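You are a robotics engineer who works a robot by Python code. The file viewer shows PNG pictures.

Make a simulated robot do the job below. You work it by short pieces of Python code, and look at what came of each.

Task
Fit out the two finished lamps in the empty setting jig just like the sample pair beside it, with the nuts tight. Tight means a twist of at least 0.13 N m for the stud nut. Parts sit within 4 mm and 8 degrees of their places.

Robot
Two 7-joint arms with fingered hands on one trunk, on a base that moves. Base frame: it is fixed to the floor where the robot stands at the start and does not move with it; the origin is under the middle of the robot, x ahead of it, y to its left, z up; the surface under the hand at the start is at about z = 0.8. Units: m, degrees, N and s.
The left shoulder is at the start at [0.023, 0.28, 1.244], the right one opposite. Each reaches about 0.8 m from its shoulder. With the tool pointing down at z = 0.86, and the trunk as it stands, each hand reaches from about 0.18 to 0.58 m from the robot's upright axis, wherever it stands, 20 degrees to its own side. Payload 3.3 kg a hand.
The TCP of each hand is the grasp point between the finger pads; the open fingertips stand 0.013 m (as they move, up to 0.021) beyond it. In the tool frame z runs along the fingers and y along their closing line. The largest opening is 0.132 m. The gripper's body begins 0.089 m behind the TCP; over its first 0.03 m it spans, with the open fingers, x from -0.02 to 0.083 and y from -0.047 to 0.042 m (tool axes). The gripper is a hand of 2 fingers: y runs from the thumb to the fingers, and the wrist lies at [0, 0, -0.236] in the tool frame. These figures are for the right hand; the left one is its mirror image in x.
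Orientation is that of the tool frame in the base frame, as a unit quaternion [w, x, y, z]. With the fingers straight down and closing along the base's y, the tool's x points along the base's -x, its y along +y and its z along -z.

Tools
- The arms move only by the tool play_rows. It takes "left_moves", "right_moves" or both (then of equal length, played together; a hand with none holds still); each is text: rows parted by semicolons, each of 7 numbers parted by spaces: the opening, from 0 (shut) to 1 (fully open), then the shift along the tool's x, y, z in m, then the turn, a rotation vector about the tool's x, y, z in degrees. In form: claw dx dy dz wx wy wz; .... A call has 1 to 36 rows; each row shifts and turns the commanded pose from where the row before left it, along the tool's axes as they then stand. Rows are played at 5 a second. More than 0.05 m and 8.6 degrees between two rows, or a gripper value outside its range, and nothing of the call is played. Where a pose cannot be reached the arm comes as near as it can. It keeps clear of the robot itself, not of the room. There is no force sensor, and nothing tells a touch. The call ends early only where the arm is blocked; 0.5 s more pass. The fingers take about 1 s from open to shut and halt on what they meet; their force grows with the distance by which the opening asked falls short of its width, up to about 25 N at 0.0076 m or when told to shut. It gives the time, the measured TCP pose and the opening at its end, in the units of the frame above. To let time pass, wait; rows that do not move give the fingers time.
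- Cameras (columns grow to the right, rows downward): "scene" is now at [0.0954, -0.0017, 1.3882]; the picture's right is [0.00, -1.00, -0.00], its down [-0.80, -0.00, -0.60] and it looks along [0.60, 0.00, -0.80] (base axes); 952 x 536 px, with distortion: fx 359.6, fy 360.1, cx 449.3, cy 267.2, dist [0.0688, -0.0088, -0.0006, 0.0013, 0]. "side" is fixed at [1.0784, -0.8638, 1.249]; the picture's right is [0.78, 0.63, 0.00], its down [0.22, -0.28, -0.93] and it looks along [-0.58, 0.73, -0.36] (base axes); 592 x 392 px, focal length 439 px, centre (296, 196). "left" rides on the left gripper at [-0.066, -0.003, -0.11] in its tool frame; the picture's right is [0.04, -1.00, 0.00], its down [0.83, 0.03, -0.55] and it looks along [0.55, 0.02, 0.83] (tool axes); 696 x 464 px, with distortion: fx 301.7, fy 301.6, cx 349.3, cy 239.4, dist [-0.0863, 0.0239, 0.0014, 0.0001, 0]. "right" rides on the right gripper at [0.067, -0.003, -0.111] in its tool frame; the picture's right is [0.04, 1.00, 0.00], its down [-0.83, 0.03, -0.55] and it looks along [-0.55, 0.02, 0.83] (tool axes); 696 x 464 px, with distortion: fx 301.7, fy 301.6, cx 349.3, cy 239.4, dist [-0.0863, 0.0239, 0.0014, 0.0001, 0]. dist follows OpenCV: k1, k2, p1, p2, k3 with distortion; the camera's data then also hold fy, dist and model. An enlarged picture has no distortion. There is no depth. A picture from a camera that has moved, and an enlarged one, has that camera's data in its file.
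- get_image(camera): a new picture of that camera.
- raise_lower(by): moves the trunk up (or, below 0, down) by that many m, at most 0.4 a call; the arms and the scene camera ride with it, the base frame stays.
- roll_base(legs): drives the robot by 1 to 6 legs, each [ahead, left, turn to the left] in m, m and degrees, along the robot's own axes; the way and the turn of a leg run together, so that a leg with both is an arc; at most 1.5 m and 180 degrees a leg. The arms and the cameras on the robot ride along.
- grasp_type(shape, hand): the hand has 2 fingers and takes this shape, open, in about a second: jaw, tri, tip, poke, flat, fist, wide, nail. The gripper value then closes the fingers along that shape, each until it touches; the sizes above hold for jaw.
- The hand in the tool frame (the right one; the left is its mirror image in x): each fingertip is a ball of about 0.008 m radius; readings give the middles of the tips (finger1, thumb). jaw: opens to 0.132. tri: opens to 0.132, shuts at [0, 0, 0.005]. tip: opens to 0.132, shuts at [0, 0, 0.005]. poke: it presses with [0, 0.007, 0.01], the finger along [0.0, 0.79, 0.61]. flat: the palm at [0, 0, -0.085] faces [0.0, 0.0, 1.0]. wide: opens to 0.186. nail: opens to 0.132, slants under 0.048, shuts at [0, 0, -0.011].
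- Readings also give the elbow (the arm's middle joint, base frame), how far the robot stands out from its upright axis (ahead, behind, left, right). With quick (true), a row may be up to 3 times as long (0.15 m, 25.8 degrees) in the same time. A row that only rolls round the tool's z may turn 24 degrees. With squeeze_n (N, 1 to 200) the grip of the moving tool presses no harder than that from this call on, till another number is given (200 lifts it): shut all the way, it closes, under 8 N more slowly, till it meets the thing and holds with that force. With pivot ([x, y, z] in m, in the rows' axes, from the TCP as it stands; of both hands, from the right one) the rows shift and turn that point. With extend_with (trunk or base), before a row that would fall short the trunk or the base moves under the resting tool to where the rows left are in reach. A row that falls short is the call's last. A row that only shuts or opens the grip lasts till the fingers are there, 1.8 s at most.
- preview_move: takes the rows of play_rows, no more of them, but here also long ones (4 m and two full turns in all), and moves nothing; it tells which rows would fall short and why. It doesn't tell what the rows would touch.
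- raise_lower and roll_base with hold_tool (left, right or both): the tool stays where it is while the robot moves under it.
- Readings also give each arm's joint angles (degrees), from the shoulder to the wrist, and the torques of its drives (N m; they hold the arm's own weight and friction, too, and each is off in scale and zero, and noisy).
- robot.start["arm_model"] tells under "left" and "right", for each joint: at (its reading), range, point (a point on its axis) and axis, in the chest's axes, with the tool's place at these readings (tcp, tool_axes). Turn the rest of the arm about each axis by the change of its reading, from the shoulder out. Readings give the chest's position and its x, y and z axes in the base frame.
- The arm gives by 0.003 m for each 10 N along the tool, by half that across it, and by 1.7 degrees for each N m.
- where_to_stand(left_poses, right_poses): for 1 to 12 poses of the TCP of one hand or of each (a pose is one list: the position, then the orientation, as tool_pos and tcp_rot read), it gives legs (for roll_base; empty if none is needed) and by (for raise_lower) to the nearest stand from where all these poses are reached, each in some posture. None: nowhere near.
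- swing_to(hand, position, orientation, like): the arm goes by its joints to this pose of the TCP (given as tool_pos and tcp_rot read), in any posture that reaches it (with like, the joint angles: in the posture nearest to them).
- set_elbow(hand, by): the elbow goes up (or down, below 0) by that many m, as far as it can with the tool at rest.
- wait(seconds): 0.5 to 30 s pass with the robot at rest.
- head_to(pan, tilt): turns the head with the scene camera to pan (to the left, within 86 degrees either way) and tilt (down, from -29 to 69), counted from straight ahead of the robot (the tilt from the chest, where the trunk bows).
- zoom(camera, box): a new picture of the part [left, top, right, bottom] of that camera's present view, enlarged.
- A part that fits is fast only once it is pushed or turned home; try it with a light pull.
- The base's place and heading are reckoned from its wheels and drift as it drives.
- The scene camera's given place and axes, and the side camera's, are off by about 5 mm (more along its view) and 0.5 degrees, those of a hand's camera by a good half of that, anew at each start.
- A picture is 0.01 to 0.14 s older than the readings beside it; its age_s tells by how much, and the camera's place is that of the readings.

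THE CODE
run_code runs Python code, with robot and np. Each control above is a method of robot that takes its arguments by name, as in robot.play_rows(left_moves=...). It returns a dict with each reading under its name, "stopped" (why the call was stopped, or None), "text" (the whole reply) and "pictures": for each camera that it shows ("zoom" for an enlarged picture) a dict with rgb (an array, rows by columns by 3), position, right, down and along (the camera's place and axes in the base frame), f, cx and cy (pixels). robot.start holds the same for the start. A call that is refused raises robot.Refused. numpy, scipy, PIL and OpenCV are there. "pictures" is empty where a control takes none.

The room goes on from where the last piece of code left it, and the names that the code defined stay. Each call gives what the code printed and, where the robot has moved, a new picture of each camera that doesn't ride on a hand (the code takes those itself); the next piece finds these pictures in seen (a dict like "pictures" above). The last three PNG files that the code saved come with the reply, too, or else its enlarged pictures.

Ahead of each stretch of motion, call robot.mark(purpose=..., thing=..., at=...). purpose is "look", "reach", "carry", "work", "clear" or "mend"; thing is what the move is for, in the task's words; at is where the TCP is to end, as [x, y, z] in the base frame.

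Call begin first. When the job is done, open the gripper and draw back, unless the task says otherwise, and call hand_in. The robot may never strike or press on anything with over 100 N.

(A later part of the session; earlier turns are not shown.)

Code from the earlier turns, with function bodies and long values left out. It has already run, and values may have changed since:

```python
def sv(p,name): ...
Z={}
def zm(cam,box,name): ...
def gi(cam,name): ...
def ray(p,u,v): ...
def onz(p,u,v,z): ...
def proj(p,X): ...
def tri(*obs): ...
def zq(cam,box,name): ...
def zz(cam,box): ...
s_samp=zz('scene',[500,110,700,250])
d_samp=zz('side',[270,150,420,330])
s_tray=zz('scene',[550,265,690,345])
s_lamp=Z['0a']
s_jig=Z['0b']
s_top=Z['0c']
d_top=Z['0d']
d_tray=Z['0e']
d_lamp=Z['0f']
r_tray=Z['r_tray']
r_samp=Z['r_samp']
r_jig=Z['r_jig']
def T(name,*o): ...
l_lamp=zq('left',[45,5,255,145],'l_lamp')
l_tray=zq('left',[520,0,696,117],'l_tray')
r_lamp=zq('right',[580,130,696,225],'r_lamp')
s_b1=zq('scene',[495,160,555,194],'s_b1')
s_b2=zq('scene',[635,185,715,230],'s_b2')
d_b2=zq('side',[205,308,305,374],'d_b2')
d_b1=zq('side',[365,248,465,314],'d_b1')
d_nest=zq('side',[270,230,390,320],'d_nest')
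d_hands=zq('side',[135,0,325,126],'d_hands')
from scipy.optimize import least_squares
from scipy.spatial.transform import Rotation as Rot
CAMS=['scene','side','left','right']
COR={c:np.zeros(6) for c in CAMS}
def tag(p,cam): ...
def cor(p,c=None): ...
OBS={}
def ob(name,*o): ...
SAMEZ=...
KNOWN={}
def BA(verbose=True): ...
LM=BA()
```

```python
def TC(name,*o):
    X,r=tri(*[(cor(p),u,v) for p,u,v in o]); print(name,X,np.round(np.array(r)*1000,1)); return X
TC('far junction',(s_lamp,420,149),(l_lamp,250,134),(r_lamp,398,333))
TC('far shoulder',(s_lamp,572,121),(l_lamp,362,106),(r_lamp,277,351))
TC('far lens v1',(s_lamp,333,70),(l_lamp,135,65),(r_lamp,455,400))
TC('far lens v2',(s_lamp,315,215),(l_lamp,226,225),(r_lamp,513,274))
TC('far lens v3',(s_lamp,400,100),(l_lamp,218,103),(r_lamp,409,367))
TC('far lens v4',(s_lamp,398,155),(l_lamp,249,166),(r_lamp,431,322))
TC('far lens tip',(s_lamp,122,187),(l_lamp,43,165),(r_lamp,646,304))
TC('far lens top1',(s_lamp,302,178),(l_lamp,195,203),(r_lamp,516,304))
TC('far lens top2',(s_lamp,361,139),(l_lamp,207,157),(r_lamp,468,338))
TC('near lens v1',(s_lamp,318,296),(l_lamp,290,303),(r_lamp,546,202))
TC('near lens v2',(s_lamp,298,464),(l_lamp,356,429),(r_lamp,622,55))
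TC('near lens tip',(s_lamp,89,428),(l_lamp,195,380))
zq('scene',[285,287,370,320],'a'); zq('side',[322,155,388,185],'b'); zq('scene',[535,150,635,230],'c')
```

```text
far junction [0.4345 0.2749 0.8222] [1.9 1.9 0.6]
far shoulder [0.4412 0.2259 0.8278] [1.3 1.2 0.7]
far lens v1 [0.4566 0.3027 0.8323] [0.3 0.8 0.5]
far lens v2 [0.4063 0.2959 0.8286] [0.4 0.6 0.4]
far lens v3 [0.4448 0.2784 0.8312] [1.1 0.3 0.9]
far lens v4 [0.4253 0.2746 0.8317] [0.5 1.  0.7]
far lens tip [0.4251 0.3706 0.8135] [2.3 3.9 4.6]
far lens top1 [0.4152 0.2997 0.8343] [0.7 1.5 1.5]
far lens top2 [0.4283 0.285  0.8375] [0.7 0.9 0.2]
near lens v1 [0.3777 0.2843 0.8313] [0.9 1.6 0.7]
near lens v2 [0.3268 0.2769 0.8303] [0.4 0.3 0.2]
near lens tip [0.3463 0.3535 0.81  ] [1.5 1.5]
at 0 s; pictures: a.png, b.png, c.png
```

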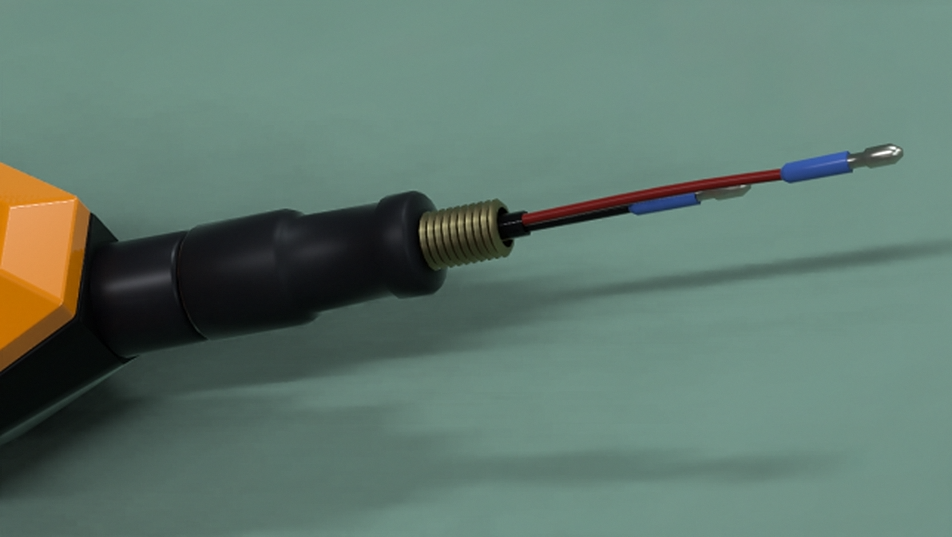

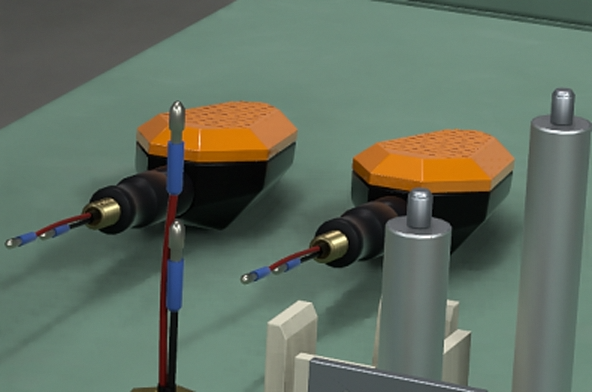

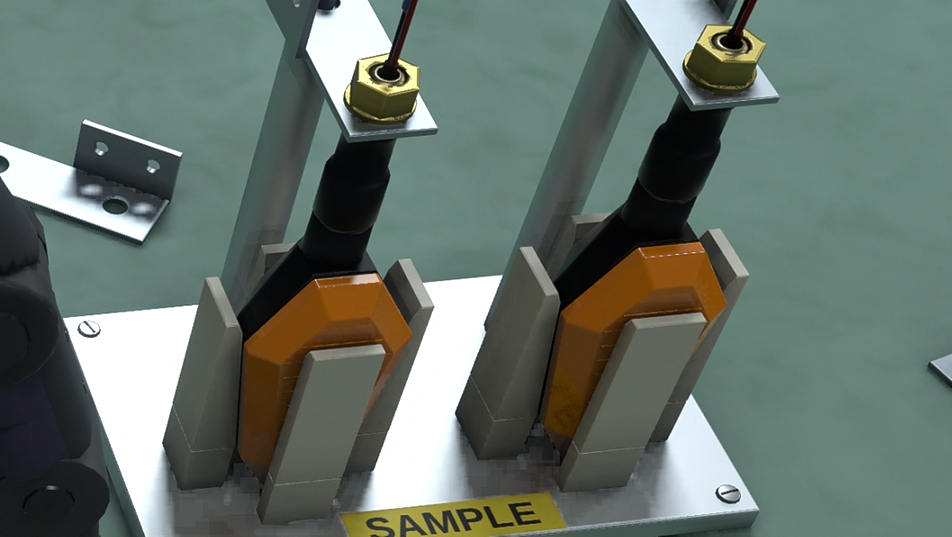

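```python
s_nest=tag(Z['c'],'scene'); s_stalk=tag(Z['a'],'scene'); d_lamp2=tag(Z['b'],'side')
TH=np.radians(7.9); EX=np.array([np.cos(TH),np.sin(TH),0]); EY=np.array([-np.sin(TH),np.cos(TH),0]); EZ=np.array([0,0,1.])
def rel(X,O): d=X-O; return np.array([d@EX,d@EY,d[2]])*1000
for n,a,b,O in [('L v left',(243,343),(445,152),'sNutL'),('L v right',(411,335),(354,158),'sNutL'),('R v left',(560,316),(268,170),'sNutR'),('R v right',(727,303),(180,172),'sNutR'),
   ('L front post top l',(305,362),(417,150),'sNutL'),('L front post top r',(385,355),(379,152),'sNutL')]:
    X=TC(n,(s_nest,*a),(r_samp,*b)); print('   rel',rel(X,LM[O]))
SR=LM['pinR']-0.0477*EX; SL=LM['pinL']-0.0477*EX; print(SL,SR)
for n,a,b in [('front top r',(524,313),(313,193)),('front top l',(577,309),(267,196)),('back top l',(507,232),(302,262)),('back top r',(555,229),(258,265))]:
    pass
for n,a,b in [('front top l',(525,310),(313,190)),('front top r',(578,306),(266,193)),('back top l',(507,229),(302,264)),('back top r',(556,226),(258,267)),('left post top near',(472,278),(351,212)),('right post top near',(616,269),(224,222))]:
    X=TC(n,(s_jig,*a),(r_jig,*b)); print('   rel',rel(X,np.array([SR[0],SR[1],0.9574])))
S0=cor(Z['S0'])
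print('table corners',onz(S0,18,472,0.8),onz(S0,882,351,0.8),onz(S0,174,171,.8),onz(S0,676,129,.8))
print('leg feet',onz(S0,635,438,0),onz(S0,283,490,0),onz(S0,215,502,0))
def quat(R): q=Rot.from_matrix(R).as_quat(); return [float(q[3]),*map(float,q[:3])]
def Rq(q): return Rot.from_quat([q[1],q[2],q[3],q[0]]).as_matrix()
def Rz(d): return Rot.from_euler('z',d,degrees=True).as_matrix()
RD=np.diag([-1.,1,-1])
def pose(p,R): return [*map(float,p),*quat(R)]
for nm,ps in [('b1',[pose([0.81,-0.196,0.82],Rz(-120)@RD)]),('b2',[pose([0.71,-0.49,0.82],Rz(24)@RD)]),('studs',[pose([*SL[:2],1.03],RD),pose([*SR[:2],1.03],RD),pose([*SL[:2],.95],RD)]),
   ('all',[pose([0.81,-0.196,0.82],Rz(-120)@RD),pose([0.71,-0.49,0.82],Rz(24)@RD),pose([*SL[:2],1.03],RD),pose([*SR[:2],1.03],RD),pose([*SL[:2],.95],RD),pose([.4276,-.3337,.8],RD)])]:
    r=robot.where_to_stand(right_poses=ps); print(nm,r['text'])
```

```text
L v left [ 0.6496 -0.199   0.8711] [0.5 0.5]
   rel [-12.4077  26.0865 -86.1474]
L v right [ 0.6541 -0.25    0.8717] [0.6 0.6]
   rel [-14.9224 -25.0684 -85.6019]
R v left [ 0.6665 -0.2984  0.8693] [1.6 1.6]
   rel [ -9.6203  24.4395 -88.0349]
R v right [ 0.6672 -0.3479  0.873 ] [0.8 0.8]
   rel [-15.7366 -24.7318 -84.336 ]
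L front post top l [ 0.6428 -0.2158  0.8734] [2.1 2.1]
   rel [-21.4127  10.436  -83.9057]
L front post top r [ 0.6395 -0.2374  0.8793] [2.1 2.1]
   rel [-27.6952 -10.4998 -78.0304]
[0.5689 0.0338 0.9531] [ 0.5823 -0.064   0.953 ]
front top l [ 0.5561 -0.0568  0.877 ] [0.1 0.1]
   rel [-24.9712  10.7574 -80.3914]
front top r [ 0.5585 -0.0789  0.8771] [0.1 0.1]
   rel [-25.5928 -11.4627 -80.3444]
back top l [ 0.6015 -0.051   0.8786] [0. 0.]
   rel [ 20.8032  10.2614 -78.8043]
back top r [ 0.6045 -0.0723  0.8779] [0.3 0.3]
   rel [ 20.8486 -11.2329 -79.4973]
left post top near [ 0.5692 -0.0353  0.8795] [2. 2.]
   rel [ -9.0239  30.2161 -77.9021]
right post top near [ 0.5761 -0.0959  0.8796] [0.7 0.7]
   rel [-10.525  -30.7001 -77.8111]
table corners [0.1931 0.5788 0.8   ] [ 0.3723 -0.6891  0.8   ] [0.825  0.6688 0.8   ] [ 1.     -0.6007  0.8   ]
leg feet [ 0.4033 -0.6346  0.    ] [0.2437 0.5377 0.    ] [0.217  0.7382 0.    ]
b1 legs: [[0.15, -0.15, 0.0], [0.0, 0.0, 60.0]]
by: 0.0
b2 legs: [[0.225, -0.225, 0.0]]
by: -0.2
studs legs: [[0.075, 0.15, 0.0], [0.0, 0.0, 15.0]]
by: 0.0
all legs: [[0.075, -0.15, 0.0], [0.0, 0.0, 60.0]]
by: 0.0
at 0 s; pictures: scene, side
```

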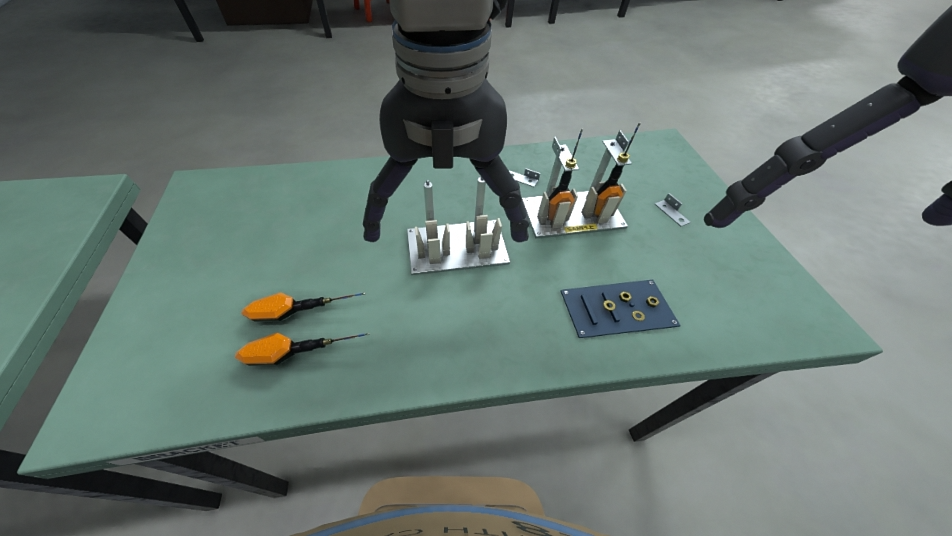

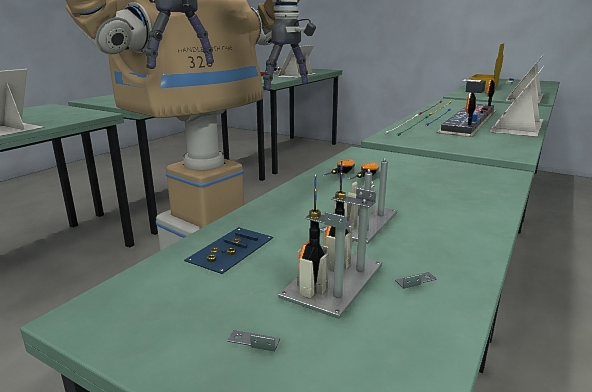

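```python
AM=robot.start['arm_model']
def fk_chest(h,q,full=False):
    m=AM[h]; R=np.eye(3); t=np.zeros(3); pts=[];axs=[]
    for i in range(7):
        a=np.array(m['axis'][i]); a=a/np.linalg.norm(a); p=np.array(m['point'][i])
        pts.append(R@p+t); axs.append(R@a)
        Ri=Rot.from_rotvec(a*np.radians(q[i]-m['at'][i])).as_matrix()
        t=t+R@(p-Ri@p); R=R@Ri
    P=R@np.array(m['tcp'])+t; RR=R@np.array(m['tool_axes']).T
    return (P,RR,np.array(pts),np.array(axs)) if full else (P,RR)
ST=robot.start
CH0=(np.array(ST['chest position']),np.array(ST['chest axes']).T)
def fk(h,q,ch=CH0):
    P,R=fk_chest(h,q); return ch[0]+ch[1]@P, ch[1]@R
for h in('left','right'): print(fk(h,ST[h+'_joint angles']),ST[h+'_tool_pos'])
def ik(h,p,R,q0,ch=CH0,margin=2,iters=60,wn=0.0):
    rg=np.array(AM[h]['range']); lo,hi=rg[:,0]+margin,rg[:,1]-margin
    pc=ch[1].T@(np.array(p)-ch[0]); Rc=ch[1].T@R
    q=np.clip(np.array(q0,float),lo,hi)
    for it in range(iters):
        P,RR,pts,axs=fk_chest(h,q,True)
        e=np.concatenate([pc-P,0.2*Rot.from_matrix(Rc@RR.T).as_rotvec()])
        if np.linalg.norm(e)<1e-4: break
        J=np.vstack([np.cross(axs,P-pts).T,0.2*axs.T])
        free=np.ones(7,bool)
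        for k in range(4):
            Jf=J*free
            dq=Jf.T@np.linalg.solve(Jf@Jf.T+1e-4*np.eye(6),e)
            dq=np.degrees(dq); dq*=min(1,20/max(1e-9,np.abs(dq).max()))
            bad=((q<=lo+1e-6)&(dq<0))|((q>=hi-1e-6)&(dq>0))
            if not (bad&free).any(): break
            free&=~bad
        q=np.clip(q+dq,lo,hi)
    P,RR,pts,axs=fk_chest(h,q,True)
    e=np.linalg.norm(np.concatenate([pc-P,0.2*Rot.from_matrix(Rc@RR.T).as_rotvec()]))
    return q,e,ch[0]+ch[1]@pts[3]
def chest_at(x,y,hd,dz=0):
    return (np.array([x,y,0])+Rz(hd)@np.array([0.008,-0.003,1.2432+dz]),Rz(hd)@CH0[1])
rng=np.random.default_rng(0)
def ikall(h,p,R,ch=CH0,n=12):
    rg=np.array(AM[h]['range']); out=[]
    for k in range(n):
        q0=AM[h]['at'] if k==0 else rg[:,0]+(rg[:,1]-rg[:,0])*rng.random(7)
        q,e,el=ik(h,p,R,q0,ch)
        if e<1e-3: out.append((q,el))
    return out
# reach with tool straight down, right hand, distance from shoulder, vs height
import time; t0=time.time()
for z in [0.62,0.7,0.8,0.88,0.95,1.03,1.1]:
    row=[]
    for ang in [-30,0,30,60]:
        ok=[]
        for d in np.arange(0.15,0.62,0.03):
            p=np.array([0.023+d*np.cos(np.radians(ang)),-0.28+d*np.sin(np.radians(ang)),z])
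            q,e,el=ik('right',p,Rz(ang)@RD,AM['right']['at'],iters=40)
            if e<1e-3: ok.append(d)
        row.append((round(min(ok),2),round(max(ok),2),len(ok)) if ok else None)
    print(z,[tuple(map(float,r)) if r else None for r in row])
print(time.time()-t0)
zq('side',[100,90,290,260],'a')
```

```text
(array([0.3441, 0.0063, 1.1175]), array([[-1.    ,  0.0005,  0.0027],
       [ 0.0006,  1.    , -0.0014],
       [-0.0027, -0.0014, -1.    ]])) [0.3472, 0.0051, 1.1142]
(array([ 0.2983, -0.2767,  1.1859]), array([[-1.    ,  0.0009,  0.0036],
       [ 0.0009,  1.    , -0.0016],
       [-0.0036, -0.0016, -1.    ]])) [0.3012, -0.2781, 1.1825]
0.62 [(0.15, 0.39, 9.0), (0.15, 0.39, 9.0), (0.15, 0.36, 8.0), (0.15, 0.36, 8.0)]
0.7 [(0.15, 0.45, 11.0), (0.15, 0.45, 11.0), (0.15, 0.42, 10.0), (0.15, 0.39, 9.0)]
0.8 [(0.15, 0.48, 12.0), (0.15, 0.48, 12.0), (0.15, 0.48, 12.0), (0.15, 0.36, 8.0)]
0.88 [(0.21, 0.51, 11.0), (0.21, 0.51, 11.0), (0.21, 0.48, 10.0), (0.21, 0.33, 5.0)]
0.95 [(0.24, 0.51, 10.0), (0.24, 0.51, 10.0), (0.24, 0.48, 9.0), (0.24, 0.36, 5.0)]
1.03 [(0.24, 0.48, 9.0), (0.24, 0.51, 10.0), (0.24, 0.48, 9.0), (0.24, 0.36, 5.0)]
1.1 [None, (0.24, 0.48, 9.0), (0.24, 0.48, 9.0), (0.24, 0.39, 6.0)]
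5.813377380371094
at 0 s; pictures: a.png
```

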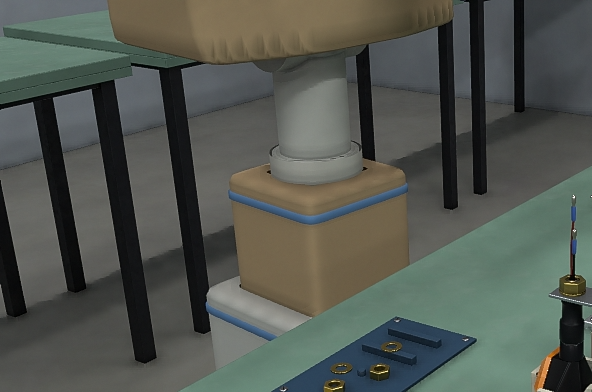

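```python
d_col=tag(Z['a'],'side')
TC('tan left-front',(d_col,406,188),(Z['L0'],311,259))
TC('tan right-front',(d_col,313,218),(Z['L0'],409,257))
print(onz(cor(d_col),231,190,0.72))
L0c=cor(Z['L0']); R0c=cor(Z['R0'])
print('white front',onz(L0c,303,197,.5),onz(L0c,414,196,.5))
print('base front',onz(R0c,390,58,.15),onz(R0c,500,58,.15),onz(R0c,390,58,.25),onz(R0c,500,58,.25))
print('scene base',onz(S0,385,478,.15),onz(S0,515,478,.15),onz(S0,385,478,.25),onz(S0,515,478,.25))
zq('left',[240,130,480,290],'a'); zq('right',[330,0,600,180],'b')
```

```text
tan left-front [0.0923 0.0823 0.8023] [1.7 1.7]
tan right-front [ 0.096  -0.0898  0.8078] [0.1 0.1]
[-0.3149  0.0699  0.72  ]
white front [0.0736 0.1391 0.5   ] [ 0.0654 -0.1565  0.5   ]
base front [ 0.2601 -0.1439  0.15  ] [0.2365 0.2278 0.15  ] [ 0.2578 -0.1559  0.25  ] [0.2362 0.1832 0.25  ]
scene base [0.2545 0.1917 0.15  ] [ 0.2572 -0.188   0.15  ] [0.2423 0.1758 0.25  ] [ 0.2448 -0.173   0.25  ]
at 0 s; pictures: a.png, b.png
```

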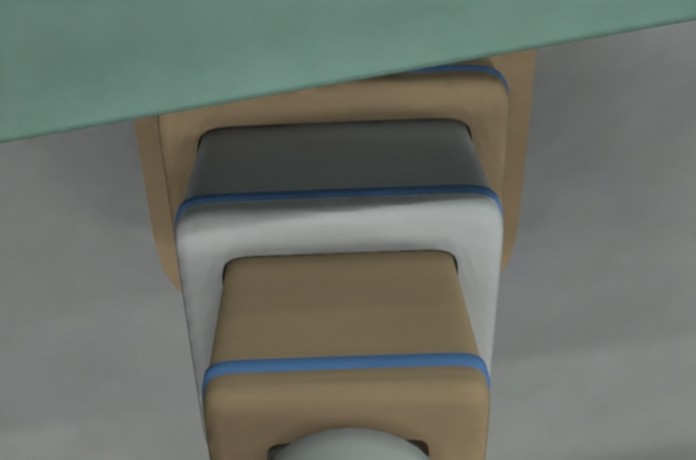

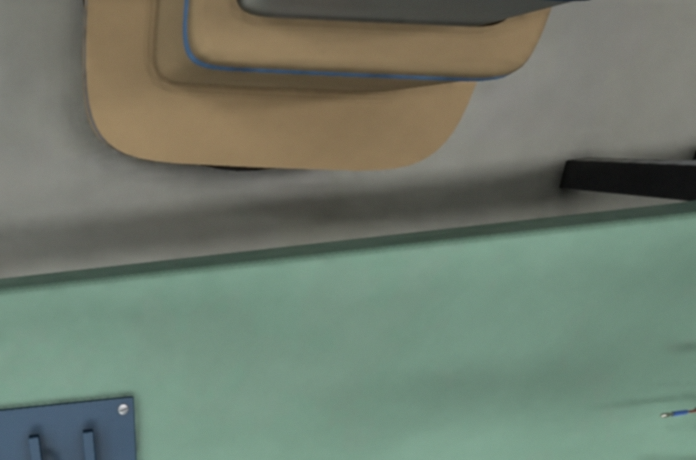

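```python
def unit(v): v=np.array(v,float); return v/np.linalg.norm(v)
def lampframe(stud,tip):
    a=unit(tip-stud); w=unit(np.cross(a,EZ)); n=np.cross(w,a); return a,n,w
aF,nF,wF=lampframe(LM['lFstud'],LM['lFtip']); aN,nN,wN=lampframe(LM['lNstud'],LM['lNtip'])
print(aF,nF,aN,nN)
def gripR(a,n,phi,sgn=1):
    f=np.radians(phi); z=-(np.cos(f)*n+np.sin(f)*a); x=sgn*(np.cos(f)*a-np.sin(f)*n); return np.array([x,np.cross(z,x),z]).T
def follow(h,poses,q0,ch=CH0,n=12):
    q=np.array(q0,float); p0,R0=fk(h,q,ch); out=[]
    for p,R in poses:
        rv=Rot.from_matrix(R@R0.T).as_rotvec(); worst=0
        for t in np.linspace(0,1,n+1)[1:]:
            q,e,el=ik(h,p0+(p-p0)*t,Rot.from_rotvec(rv*t).as_matrix()@R0,q,ch,margin=0.3); worst=max(worst,e)
        out.append((np.round(q),round(worst*1000,1),el)); p0,R0=p,R
    return out
for phi in [7.4,20,30,45]:
    print('phi',phi)
    gF=LM['lFstud']-0.047*aF; gN=LM['lNstud']-0.047*aN
    Rp=gripR(EZ,-EX,phi)
    pl=lambda S,z:np.array([S[0],S[1],z])
    for o in follow('left',[(gF+[0,0,.1],gripR(aF,nF,phi)),(gF,gripR(aF,nF,phi)),(gF+[0,0,.1],gripR(aF,nF,phi)),(pl(SR,1.0),Rp),(pl(SR,.91),Rp),(gN+[0,0,.1],gripR(aN,nN,phi)),(gN,gripR(aN,nN,phi)),(pl(SL,1.0),Rp),(pl(SL,.91),Rp)],ST['left_joint angles']): print(o)
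zq('left',[130,190,270,320],'a'); zq('side',[255,40,325,92],'b'); zq('scene',[340,150,440,250],'c')
```

```text
[ 0.1334 -0.9826  0.129 ] [-0.0174  0.1278  0.9916] [ 0.1352 -0.9822  0.1308] [-0.0178  0.1295  0.9914]
phi 7.4
(array([  97.,   28., -106.,   83.,  -77.,    7.,  -27.]), np.float64(0.0), array([0.2921, 0.3943, 1.2669]))
(array([  85.,   25., -111.,   74.,  -66.,    2.,  -32.]), np.float64(0.1), array([0.2969, 0.3786, 1.2076]))
(array([  97.,   28., -106.,   83.,  -77.,    7.,  -27.]), np.float64(0.1), array([0.2921, 0.3944, 1.2668]))
(array([  68.,  -23., -114.,   47.,   12.,  -80.,   12.]), np.float64(5.3), array([0.2581, 0.144 , 1.134 ]))
(array([  56.,  -23., -124.,   34.,   29.,  -70.,    5.]), np.float64(39.5), array([0.2286, 0.1461, 1.0838]))
(array([   3.,   -5.,   -1.,  125.,   -9., -115., -164.]), np.float64(73.6), array([0.0609, 0.2546, 0.9548]))
(array([  11.,   -1.,   -6.,  106.,    0., -115., -166.]), np.float64(68.7), array([0.102 , 0.271 , 0.9621]))
(array([ 26., -22., -51.,  67.,  64., -18., -95.]), np.float64(0.1), array([0.1505, 0.1519, 1.0135]))
(array([ 31., -23., -63.,  36.,  63., -15., -64.]), np.float64(0.1), array([0.1639, 0.1447, 1.0258]))
phi 20
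(array([ 100.,   15., -115.,   76.,  -82.,    9.,  -23.]), np.float64(0.0), array([0.3098, 0.3309, 1.2784]))
(array([  88.,   11., -121.,   65.,  -71.,    4.,  -26.]), np.float64(0.1), array([0.3129, 0.312 , 1.2132]))
(array([ 100.,   15., -115.,   76.,  -82.,    9.,  -23.]), np.float64(0.1), array([0.3098, 0.331 , 1.2784]))
(array([ 72., -23., -96.,  48., -22., -77.,  29.]), np.float64(0.1), array([0.2673, 0.142 , 1.1596]))
(array([  57.,  -23., -104.,   37.,   18.,  -67.,   -1.]), np.float64(19.6), array([0.234 , 0.1426, 1.0942]))
(array([   6.,   15.,  -23.,  124.,    9., -115., -157.]), np.float64(88.5), array([0.0771, 0.3453, 0.9636]))
(array([  15.,    9.,  -27.,  102.,    9., -115., -156.]), np.float64(83.5), array([0.1183, 0.315 , 0.9692]))
(array([  66.,   -1., -103.,   78.,   45.,  -87.,  -29.]), np.float64(8.3), array([0.2852, 0.2471, 1.1169]))
(array([  56.,   -5., -106.,   62.,   43.,  -74.,  -21.]), np.float64(0.1), array([0.254 , 0.2272, 1.0715]))
phi 30
(array([ 101.,    3., -125.,   68.,  -83.,   15.,  -22.]), np.float64(0.0), array([0.314 , 0.2718, 1.2789]))
(array([  87.,   -2., -132.,   54.,  -74.,   12.,  -24.]), np.float64(0.1), array([0.3119, 0.2481, 1.2055]))
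(array([ 101.,    3., -125.,   68.,  -84.,   15.,  -22.]), np.float64(0.1), array([0.314 , 0.2717, 1.2788]))
(array([ 73., -23., -82.,  46., -31., -75.,  25.]), np.float64(0.1), array([0.2697, 0.1421, 1.1667]))
(array([ 60., -23., -91.,  39.,   0., -66.,   4.]), np.float64(8.4), array([0.2446, 0.1418, 1.1111]))
(array([   5.,   13.,  -18.,  121.,  -12., -115., -145.]), np.float64(104.7), array([0.0721, 0.3355, 0.9607]))
(array([  16.,    8.,  -27.,   97.,  -12., -115., -138.]), np.float64(99.6), array([0.125 , 0.3066, 0.9706]))
(array([ 60.,  -0., -84.,  81.,  30., -88., -33.]), np.float64(25.2), array([0.2757, 0.252 , 1.098 ]))
(array([ 53.,  -2., -89.,  68.,  32., -75., -26.]), np.float64(0.1), array([0.2526, 0.2394, 1.0663]))
phi 45
(array([  98.,  -17., -147.,   53.,  -84.,   29.,  -24.]), np.float64(3.8), array([0.2993, 0.1826, 1.2542]))
(array([  76.,  -20., -147.,   25.,  -84.,   19.,  -34.]), np.float64(11.0), array([0.2775, 0.1676, 1.1517]))
(array([  98.,  -17., -147.,   53.,  -84.,   29.,  -24.]), np.float64(9.8), array([0.2993, 0.1826, 1.2542]))
(array([ 66., -23., -58.,  47., -17., -79.,  -7.]), np.float64(6.6), array([0.2659, 0.1459, 1.1496]))
(array([ 58., -23., -66.,  39.,  -2., -69., -14.]), np.float64(18.6), array([0.2474, 0.1442, 1.1133]))
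(array([  15.,   28.,  -42.,  117.,    7., -115., -143.]), np.float64(133.2), array([0.1076, 0.4011, 0.991 ]))
(array([  28.,   11.,  -51.,   83.,    7., -115., -139.]), np.float64(127.2), array([0.1707, 0.3117, 0.9928]))
(array([ 54.,  -7., -59.,  77.,  21., -92., -47.]), np.float64(47.0), array([0.2613, 0.221 , 1.0838]))
(array([ 47.,  -7., -63.,  67.,  22., -78., -42.]), np.float64(0.1), array([0.2392, 0.22  , 1.0554]))
at 0 s; pictures: a.png, b.png, c.png
```

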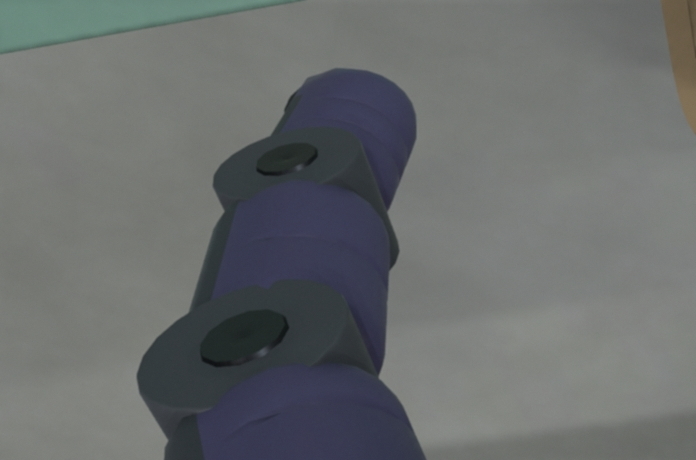

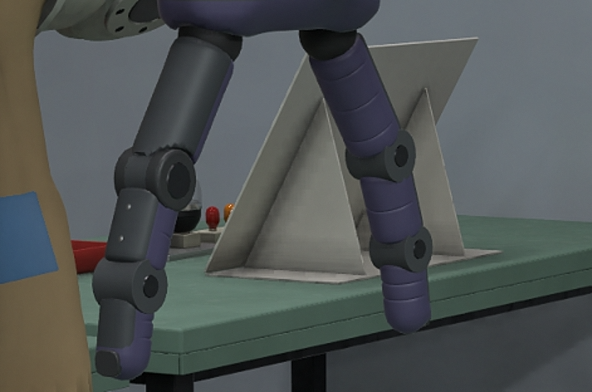

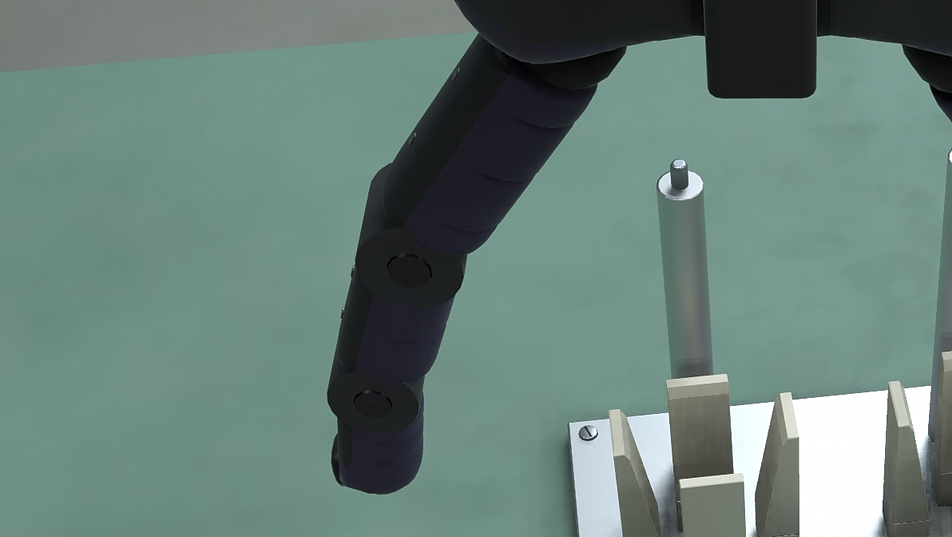

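```python
from scipy.optimize import minimize
def ikm(h,p,R,ch,q0,freeyaw=False):
    # IK that maximises the distance from joint limits
    rg=np.array(AM[h]['range']); mid=rg.mean(1); half=(rg[:,1]-rg[:,0])/2
    pc=ch[1].T@(np.array(p)-ch[0]); Rc=ch[1].T@R
    q=np.array(q0,float)
    for it in range(80):
        P,RR,pts,axs=fk_chest(h,q,True)
        if freeyaw:
            er=np.cross(RR[:,2],Rc[:,2])
        else: er=Rot.from_matrix(Rc@RR.T).as_rotvec()
        e=np.concatenate([pc-P,0.2*er]); J=np.vstack([np.cross(axs,P-pts).T,0.2*axs.T])
        Jp=J.T@np.linalg.inv(J@J.T+1e-4*np.eye(6))
        m=half-np.abs(q-mid); g=-np.sign(q-mid)*np.exp(-np.clip(m,-5,200)/10)*8
        if freeyaw: g[6]=0
        dq=np.degrees(Jp@e)+(np.eye(7)-np.linalg.pinv(J)@J)@g*(it<70)
        q+=dq*min(1,20/max(1e-9,np.abs(dq).max()))
        if freeyaw: q[6]=0
    m=half-np.abs(q-mid)
    return q,(m.min() if np.linalg.norm(e)<1e-3 else -99),ch[0]+ch[1]@pts[3]
def uv(u,v): return (u*EX+v*EY)[:2]
pts={'b1':[0.81,-0.196,0.82],'b1up':[0.81,-0.196,0.93],'b2':[0.71,-0.489,0.82],'SLup':[*SL[:2],1.04],'SL':[*SL[:2],.945],'SRup':[*SR[:2],1.04],'SR':[*SR[:2],.945],'wR':[.4437,-.2856,.815],'n2':[.4545,-.3649,.81],'wF':[.4276,-.3337,.80]}
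for (u0,v0,hd,dz) in [(0.12,-0.15,35,0),(0.12,-0.1,45,0),(0.12,-0.1,45,0.1),(0.12,-0.05,40,0.0),(0.13,-0.05,30,0.0),(0.14,0.05,10,0.0),(0.14,0.05,10,0.1),(0.13,0.05,25,0.08)]:
    ch=chest_at(*uv(u0,v0),hd+7.9,dz)
    print((u0,v0,hd,dz),{k:round(float(ikm('right',p,RD,ch,[110,30,-110,80,-70,20,0],True)[1])) for k,p in pts.items()})
```

```text
(0.12, -0.15, 35, 0) {'b1': 23, 'b1up': 14, 'b2': 27, 'SLup': 21, 'SL': 22, 'SRup': 19, 'SR': 21, 'wR': -4, 'n2': 0, 'wF': -2}
(0.12, -0.1, 45, 0) {'b1': 24, 'b1up': 7, 'b2': 23, 'SLup': 18, 'SL': 20, 'SRup': 10, 'SR': 12, 'wR': -4, 'n2': 2, 'wF': -4}
(0.12, -0.1, 45, 0.1) {'b1': 33, 'b1up': 22, 'b2': 15, 'SLup': 20, 'SL': 22, 'SRup': 13, 'SR': 20, 'wR': 18, 'n2': 26, 'wF': 24}
(0.12, -0.05, 40, 0.0) {'b1': 24, 'b1up': 8, 'b2': 21, 'SLup': 17, 'SL': 19, 'SRup': 9, 'SR': 12, 'wR': 0, 'n2': 7, 'wF': 1}
(0.13, -0.05, 30, 0.0) {'b1': 24, 'b1up': 13, 'b2': 29, 'SLup': 21, 'SL': 22, 'SRup': 16, 'SR': 18, 'wR': 0, 'n2': 9, 'wF': 5}
(0.14, 0.05, 10, 0.0) {'b1': -99, 'b1up': -99, 'b2': -99, 'SLup': 23, 'SL': 23, 'SRup': 18, 'SR': 20, 'wR': 17, 'n2': 28, 'wF': 21}
(0.14, 0.05, 10, 0.1) {'b1': -99, 'b1up': -99, 'b2': -99, 'SLup': 23, 'SL': 24, 'SRup': 21, 'SR': 23, 'wR': 35, 'n2': 35, 'wF': 35}
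(0.13, 0.05, 25, 0.08) {'b1': -99, 'b1up': -1, 'b2': -99, 'SLup': 20, 'SL': 22, 'SRup': 13, 'SR': 19, 'wR': 26, 'n2': 31, 'wF': 32}
at 0 s; pictures: none, as the robot has not moved
```

```python
def gripR2(a,n,phi,psi):
    n2=Rot.from_rotvec(a*np.radians(psi)).apply(n); return gripR(a,n2,phi)
pl=lambda S,z:np.array([S[0],S[1],z])
for (dx,dy,dz) in [(0,0,0),(0,0,-0.06),(0.05,-0.08,0)]:
  ch=chest_at(dx,dy,0.2,dz)
  for phi,psi in [(20,0),(30,0),(20,-10),(30,-10),(20,-20),(30,-20)]:
    Rp=gripR2(EZ,-EX,phi,psi)
    P={'Fup':(gF+[0,0,.1],gripR2(aF,nF,phi,psi)),'F':(gF,gripR2(aF,nF,phi,psi)),'Nup':(gN+[0,0,.1],gripR2(aN,nN,phi,psi)),'N':(gN,gripR2(aN,nN,phi,psi)),'Rup':(pl(SR,1.0),Rp),'R':(pl(SR,.905),Rp),'Lup':(pl(SL,1.0),Rp),'L':(pl(SL,.905),Rp)}
    print((dx,dy,dz,phi,psi),{k:round(float(ikm('left',p,R,ch,[80,0,-100,60,-40,-20,0])[1])) for k,(p,R) in P.items()}, Rp[:,2])
```

```text
(0, 0, 0, 20, 0) {'Fup': 16, 'F': 17, 'Nup': 18, 'N': 18, 'Rup': 2, 'R': -99, 'Lup': 23, 'L': 19} [ 0.9308  0.1292 -0.342 ]
(0, 0, 0, 30, 0) {'Fup': 10, 'F': 10, 'Nup': 14, 'N': 13, 'Rup': 2, 'R': -8, 'Lup': 22, 'L': 21} [ 0.8578  0.119  -0.5   ]
(0, 0, 0, 20, -10) {'Fup': 11, 'F': 12, 'Nup': 17, 'N': 17, 'Rup': 11, 'R': 4, 'Lup': 31, 'L': 25} [ 0.9391 -0.0344 -0.342 ]
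(0, 0, 0, 30, -10) {'Fup': 3, 'F': -13, 'Nup': 12, 'N': 12, 'Rup': 10, 'R': 7, 'Lup': 29, 'L': 28} [ 0.8654 -0.0317 -0.5   ]
(0, 0, 0, 20, -20) {'Fup': -17, 'F': -28, 'Nup': 12, 'N': 14, 'Rup': 19, 'R': 13, 'Lup': 38, 'L': 32} [ 0.9188 -0.197  -0.342 ]
(0, 0, 0, 30, -20) {'Fup': -31, 'F': -44, 'Nup': 7, 'N': 7, 'Rup': 17, 'R': 15, 'Lup': 37, 'L': 35} [ 0.8468 -0.1815 -0.5   ]
(0, 0, -0.06, 20, 0) {'Fup': 15, 'F': 16, 'Nup': 18, 'N': 18, 'Rup': 4, 'R': -1, 'Lup': 22, 'L': 22} [ 0.9308  0.1292 -0.342 ]
(0, 0, -0.06, 30, 0) {'Fup': 10, 'F': 10, 'Nup': 15, 'N': 14, 'Rup': 2, 'R': 1, 'Lup': 20, 'L': 22} [ 0.8578  0.119  -0.5   ]
(0, 0, -0.06, 20, -10) {'Fup': 8, 'F': 12, 'Nup': 16, 'N': 17, 'Rup': 12, 'R': 10, 'Lup': 31, 'L': 29} [ 0.9391 -0.0344 -0.342 ]
(0, 0, -0.06, 30, -10) {'Fup': 1, 'F': 2, 'Nup': 12, 'N': 13, 'Rup': 9, 'R': 10, 'Lup': 25, 'L': 30} [ 0.8654 -0.0317 -0.5   ]
(0, 0, -0.06, 20, -20) {'Fup': -19, 'F': -20, 'Nup': 11, 'N': 13, 'Rup': 20, 'R': 18, 'Lup': 40, 'L': 34} [ 0.9188 -0.197  -0.342 ]
(0, 0, -0.06, 30, -20) {'Fup': -31, 'F': -35, 'Nup': 6, 'N': 8, 'Rup': 16, 'R': 17, 'Lup': 22, 'L': 37} [ 0.8468 -0.1815 -0.5   ]
(0.05, -0.08, 0, 20, 0) {'Fup': 15, 'F': 18, 'Nup': 15, 'N': 17, 'Rup': 19, 'R': 17, 'Lup': 17, 'L': 25} [ 0.9308  0.1292 -0.342 ]
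(0.05, -0.08, 0, 30, 0) {'Fup': 11, 'F': 13, 'Nup': 13, 'N': 13, 'Rup': 20, 'R': 20, 'Lup': 18, 'L': 29} [ 0.8578  0.119  -0.5   ]
(0.05, -0.08, 0, 20, -10) {'Fup': 12, 'F': 15, 'Nup': 15, 'N': 17, 'Rup': 28, 'R': 22, 'Lup': 29, 'L': 8} [ 0.9391 -0.0344 -0.342 ]
(0.05, -0.08, 0, 30, -10) {'Fup': 9, 'F': 11, 'Nup': 12, 'N': 13, 'Rup': 27, 'R': 27, 'Lup': 29, 'L': 37} [ 0.8654 -0.0317 -0.5   ]
(0.05, -0.08, 0, 20, -20) {'Fup': 8, 'F': 10, 'Nup': 13, 'N': 15, 'Rup': 35, 'R': 24, 'Lup': 20, 'L': 31} [ 0.9188 -0.197  -0.342 ]
(0.05, -0.08, 0, 30, -20) {'Fup': 4, 'F': 5, 'Nup': 10, 'N': 11, 'Rup': 34, 'R': 33, 'Lup': 29, 'L': 35} [ 0.8468 -0.1815 -0.5   ]
at 0 s; pictures: none, as the robot has not moved
```

```python
from scipy.interpolate import CubicSpline, PchipInterpolator
from scipy.spatial.transform import RotationSpline
LAST=robot.start
CMD={h:[np.array(ST[h+'_tool_pos'],float),Rq(ST[h+'_tcp_rot']),1.0] for h in('left','right')}
def meas(h,r=None):
    r=r or LAST; return np.array(r[h+'_tool_pos'],float),Rq(r[h+'_tcp_rot'])
def ang(R1,R2): return np.degrees(np.linalg.norm(Rot.from_matrix(R1.T@R2).as_rotvec()))
def rows_from(start,seq):
    p,R=start[0],start[1]; out=[]
    for P,RR,g in seq:
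        d=R.T@(P-p); w=np.degrees(Rot.from_matrix(R.T@RR).as_rotvec())
        out.append('%.4f %.6f %.6f %.6f %.4f %.4f %.4f'%(g,*d,*w)); p,R=P,RR
    return '; '.join(out)
def path(start,wps,v=0.035,w=7.0,blend=0.3,ease=True,nmin=1):
    """smooth rows through waypoints (p,R,g); corners are rounded"""
    W=[tuple(start)]+[tuple(x) for x in wps]
    L=[max(np.linalg.norm(b[0]-a[0])/v,ang(a[1],b[1])/w,1e-6) for a,b in zip(W[:-1],W[1:])]
    S=np.concatenate([[0],np.cumsum(L)])
    def at(s):
        s=np.clip(s,0,S[-1]); i=min(np.searchsorted(S,s,'right')-1,len(L)-1); t=(s-S[i])/L[i]; a,b=W[i],W[i+1]
        return a[0]+(b[0]-a[0])*t, a[1]@Rot.from_rotvec(Rot.from_matrix(a[1].T@b[1]).as_rotvec()*t).as_matrix(), a[2]+(b[2]-a[2])*t
    def mix(a,b,t): return a[0]+(b[0]-a[0])*t, a[1]@Rot.from_rotvec(Rot.from_matrix(a[1].T@b[1]).as_rotvec()*t).as_matrix(), a[2]+(b[2]-a[2])*t
    def sm(s):
        for i in range(1,len(L)):
            r=blend*min(L[i-1],L[i])
            if r>1e-5 and abs(s-S[i])<r:
                t=(s-S[i]+r)/(2*r); A,B,C=at(S[i]-r),W[i],at(S[i]+r); return mix(mix(A,B,t),mix(B,C,t),t)
        return at(s)
    n=max(nmin,int(np.ceil(S[-1]+(1.5 if ease and S[-1]>1.5 else 0))))
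    sp=np.ones(n)
    if ease and n>=4: sp[0]=0.5; sp[-1]=0.35; sp[-2]=0.7
    ss=np.cumsum(sp)/sp.sum()*S[-1]
    seq=[sm(s) for s in ss]; seq[-1]=W[-1]
    return seq
def report(r,h):
    p,R=meas(h,r); c=CMD[h]
    print(h,'t',r['time_s'],'stopped',r['stopped'],'pos',p,'err mm',np.round((p-c[0])*1000,1),'rot err',np.round(np.degrees(Rot.from_matrix(R@c[1].T).as_rotvec()),2),'width',r[h+'_width'])
    print('   q',r[h+'_joint angles'],'tau',r[h+'_joint torques'],'tips',r[h+'_fingertips'])
def play(h,seq,show=True,**kw):
    global LAST
    for i in range(0,len(seq),36):
        part=seq[i:i+36]
        r=robot.play_rows(**{h+'_moves':rows_from(CMD[h],part)},**kw); LAST=r
        CMD[h]=[part[-1][0].copy(),part[-1][1].copy(),part[-1][2]]
        if r['stopped']: print(r['text']); break
    if show: report(r,h)
    return r
def prev(h,seq,start=None):
    r=robot.preview_move(**{h+'_moves':rows_from(start or CMD[h],seq)}); print(r['text'][:900]); return r
PHI=25; PSI=-12; SG=0.050
Rn=gripR2(aN,nN,PHI,PSI); gN=LM['lNstud']-SG*aN-0.001*Rn[:,2]
RpR=gripR2(EZ,-EX,PHI,PSI)
ZSTUD=0.9565
pR=pl(SR,ZSTUD-SG)-0.001*RpR[:,2]
g0=0.036/0.132
wp=[(gN-0.07*Rn[:,2],Rn,g0),(gN,Rn,g0),(gN+[0,0,0.08],Rn,0),(pR+[0,0,0.095],RpR,0),(pR,RpR,0)]
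prev('left',wp); print(gN,pR)
```

```text
left hand would fall short: row 4 (row 4: the arm would meet the robot's body; short by 0.009 m and 3.0 degrees; the last pose is in reach with the trunk moved by -0.05 m; with extend_with the robot looks for a place from which the rows are in reach)
left fingertips at the last pose, as now bent (base frame): [[0.579, -0.137, 0.907], [0.59, 0.012, 0.907]]
[0.3583 0.2443 0.8215] [ 0.5814 -0.0639  0.9069]
at 0 s; pictures: scene, side
```

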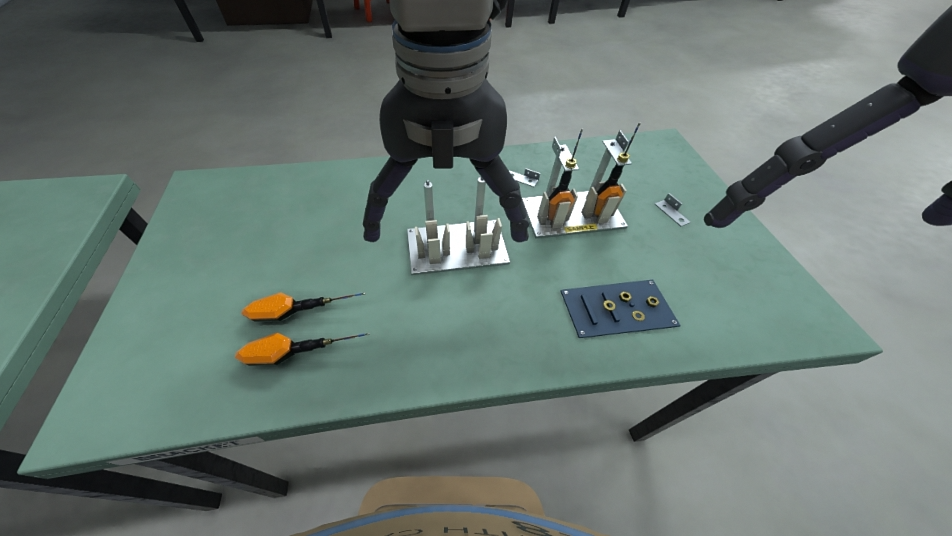

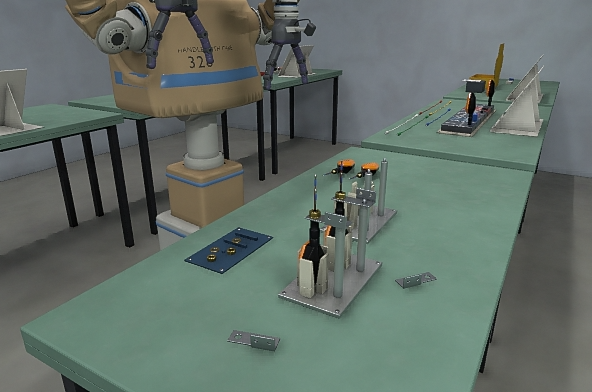

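```python
def prevq(h,seq,start=None):
    r=robot.preview_move(**{h+'_moves':rows_from(start or CMD[h],seq)}); return r['text'].split('\n')[0][:260]
for phi,psi in [(25,-16),(25,-20),(30,-20),(20,-20),(35,-16),(25,-25),(15,-20)]:
    Rn=gripR2(aN,nN,phi,psi); Rp=gripR2(EZ,-EX,phi,psi)
    wp=[(gN-0.07*Rn[:,2],Rn,g0),(gN,Rn,g0),(gN+[0,0,0.08],Rn,0),(pR+[0,0,0.095],Rp,0),(pR-[0,0,.003],Rp,0)]
    print(phi,psi,prevq('left',wp))
```

```text
25 -16 left hand would fall short: row 5 (row 5: the arm would meet the robot's body; short by 0.008 m and 0.0 degrees; another posture of the arm reaches the last pose; with extend_with the robot looks for a place from which the rows are in reach)
25 -20 every row is in reach
30 -20 every row is in reach
20 -20 every row is in reach
35 -16 left hand would fall short: row 5 (row 5: the arm would meet the robot's body; short by 0.009 m and 0.0 degrees; another posture of the arm reaches the last pose; with extend_with the robot looks for a place from which the rows are in reach)
25 -25 left hand would fall short: row 1 (row 1: joint 3, 5 at its end (1 is at the shoulder); short by 0.016 m and 5.0 degrees; another posture of the arm reaches the last pose; with extend_with the robot looks for a place from which the rows are in reach)
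15 -20 every row is in reach
at 0 s; pictures: scene, side
```

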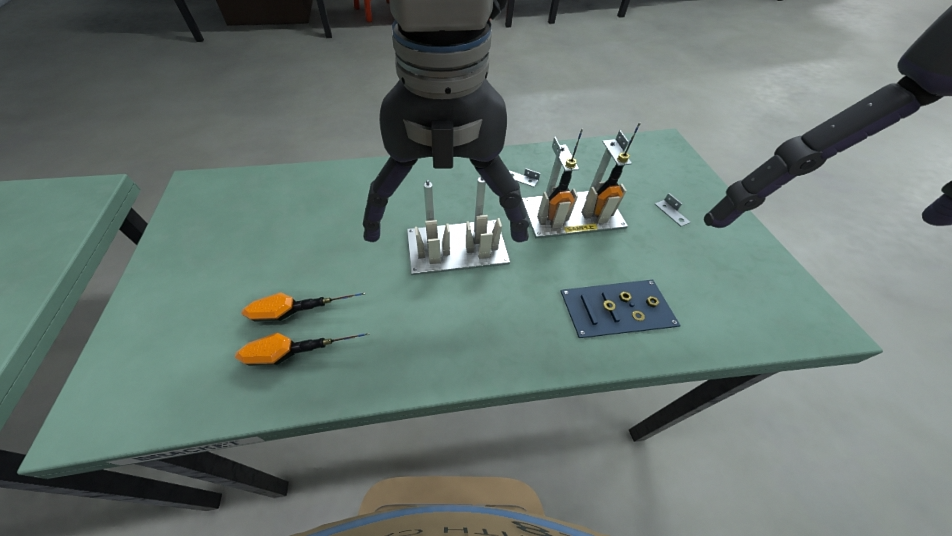

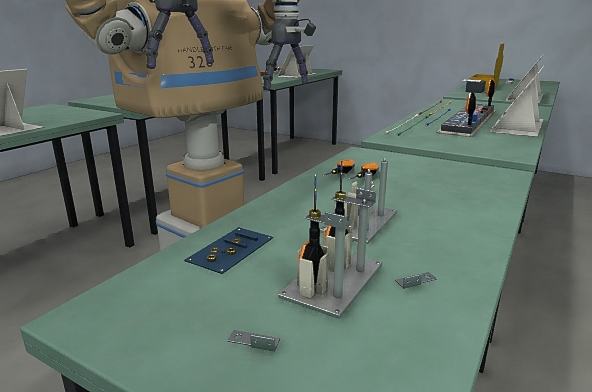

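```python
for sh in [np.array([0.04,-0.09,0]),np.array([0.05,-0.12,0])]:
  for phi in (20,28):
    Rn=gripR(aN,nN,phi); Rf=gripR(aF,nF,phi); Rp=gripR(EZ,-EX,phi)
    gN=LM['lNstud']-SG*aN; gF=LM['lFstud']-SG*aF; pR=pl(SR,ZSTUD-SG); pL=pl(SL,ZSTUD-SG)
    wp=[(gF-0.07*Rf[:,2],Rf,g0),(gF,Rf,g0),(gF+[0,0,0.08],Rf,0),(pR+[0,0,0.095],Rp,0),(pR-[0,0,.003],Rp,0),(pR-0.08*Rp[:,2],Rp,0),
        (gN-0.07*Rn[:,2],Rn,g0),(gN,Rn,g0),(gN+[0,0,0.08],Rn,0),(pL+[0,0,0.095],Rp,0),(pL-[0,0,.003],Rp,0)]
    print(sh,phi,prevq('left',[(p-sh,R,g) for p,R,g in wp]))
```

```text
[ 0.04 -0.09  0.  ] 20 left hand would fall short: row 4, 5, 6, 7, 10, 11 (row 4: the arm would meet the robot's body; short by 0.027 m and 8.0 degrees; another posture of the arm reaches the last pose; with extend_with the robot looks for a place from which the rows are in reach)
[ 0.04 -0.09  0.  ] 28 left hand would fall short: row 4, 5, 7, 8, 9, 10 (row 4: the arm would meet the robot's body; short by 0.007 m and 2.0 degrees; another posture of the arm reaches the last pose; with extend_with the robot looks for a place from which the rows are in reach)
[ 0.05 -0.12  0.  ] 20 left hand would fall short: row 4, 5, 6, 7, 10, 11 (row 4: the arm would meet the robot's body; short by 0.027 m and 8.0 degrees; another posture of the arm reaches the last pose; with extend_with the robot looks for a place from which the rows are in reach)
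[ 0.05 -0.12  0.  ] 28 left hand would fall short: row 6, 7 (row 6: the arm would meet the robot's body; short by 0.059 m and 0.0 degrees; another posture of the arm reaches the last pose; with extend_with the robot looks for a place from which the rows are in reach)
at 0 s; pictures: scene, side
```

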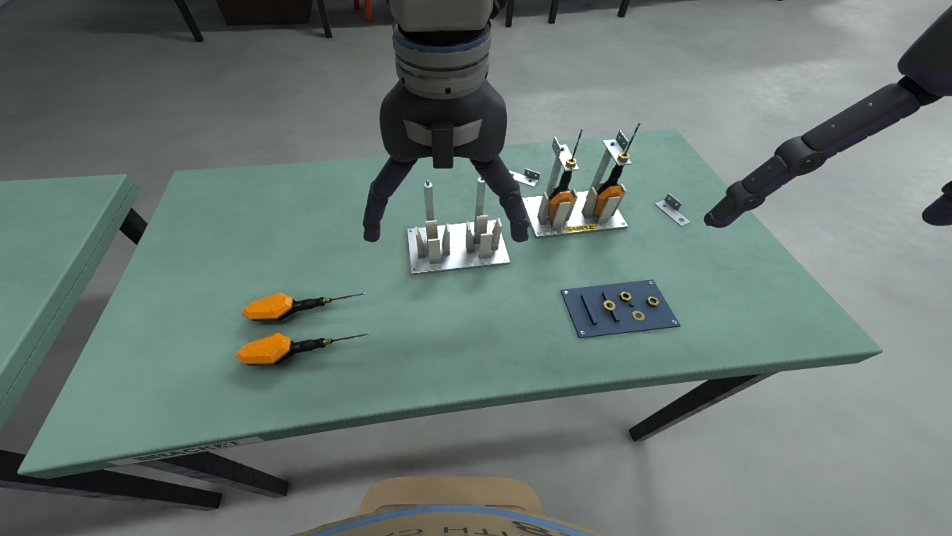

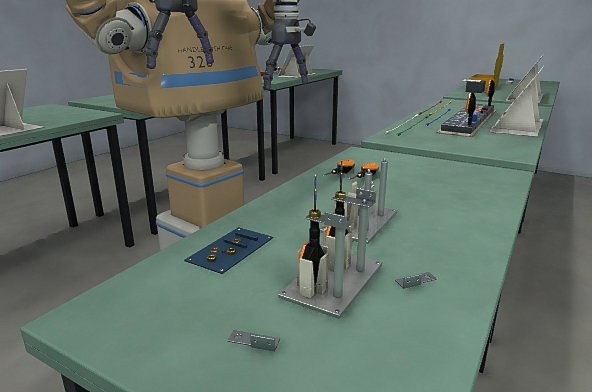

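```python
import re
def lampseq(phi1,psi1,phi2,psi2,first='N',back=0.05):
    L={'N':(LM['lNstud'],aN,nN),'F':(LM['lFstud'],aF,nF)}
    wp=[]
    for k,S,phi,psi in [(first,SR,phi1,psi1),('F' if first=='N' else 'N',SL,phi2,psi2)]:
        st,a,n=L[k]; R=gripR2(a,n,phi,psi); Rp=gripR2(EZ,-EX,phi,psi); g=st-SG*a; p=pl(S,ZSTUD-SG)
        wp+=[(g-0.07*R[:,2],R,g0),(g,R,g0),(g+[0,0,0.08],R,0),(p+[0,0,0.09],Rp,0),(p-[0,0,.003],Rp,0),(p-back*Rp[:,2],Rp,0)]
    return wp
for sh in [(0,0),(0,-0.08),(0,-0.14),(0.04,-0.14)]:
  for a in [(25,-20,25,-8),(30,-20,30,-10),(30,-12,30,-5),(35,-8,35,0),(35,0,35,0)]:
    t=prevq('left',[(p-np.array([*sh,0]),R,g) for p,R,g in lampseq(*a)])
    print(sh,a,t[:150].replace('left hand would fall short: ',''))
```

```text
(0, 0) (25, -20, 25, -8) every row is in reach
(0, 0) (30, -20, 30, -10) row 7, 8 (row 7: joint 3, 5 at its end (1 is at the shoulder); short by 0.016 m and 6.0 degrees; another posture of the ar
(0, 0) (30, -12, 30, -5) row 4 (row 4: the arm would meet the robot's body; short by 0.018 m and 5.0 degrees; another posture of the arm reaches th
(0, 0) (35, -8, 35, 0) row 4, 5 (row 4: the arm would meet the robot's body; short by 0.046 m and 13.0 degrees; another posture of the arm reache
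(0, 0) (35, 0, 35, 0) row 4, 5, 6, 7, 8, 9, 10 (row 4: the arm would meet the robot's body; short by 0.088 m and 26.0 degrees; another posture o
(0, -0.08) (25, -20, 25, -8) every row is in reach
(0, -0.08) (30, -20, 30, -10) every row is in reach
(0, -0.08) (30, -12, 30, -5) every row is in reach
(0, -0.08) (35, -8, 35, 0) every row is in reach
(0, -0.08) (35, 0, 35, 0) every row is in reach
(0, -0.14) (25, -20, 25, -8) every row is in reach
(0, -0.14) (30, -20, 30, -10) every row is in reach
(0, -0.14) (30, -12, 30, -5) every row is in reach
(0, -0.14) (35, -8, 35, 0) every row is in reach
(0, -0.14) (35, 0, 35, 0) every row is in reach
(0.04, -0.14) (25, -20, 25, -8) every row is in reach
(0.04, -0.14) (30, -20, 30, -10) every row is in reach
(0.04, -0.14) (30, -12, 30, -5) every row is in reach
(0.04, -0.14) (35, -8, 35, 0) every row is in reach
(0.04, -0.14) (35, 0, 35, 0) every row is in reach
at 0 s; pictures: scene, side
```

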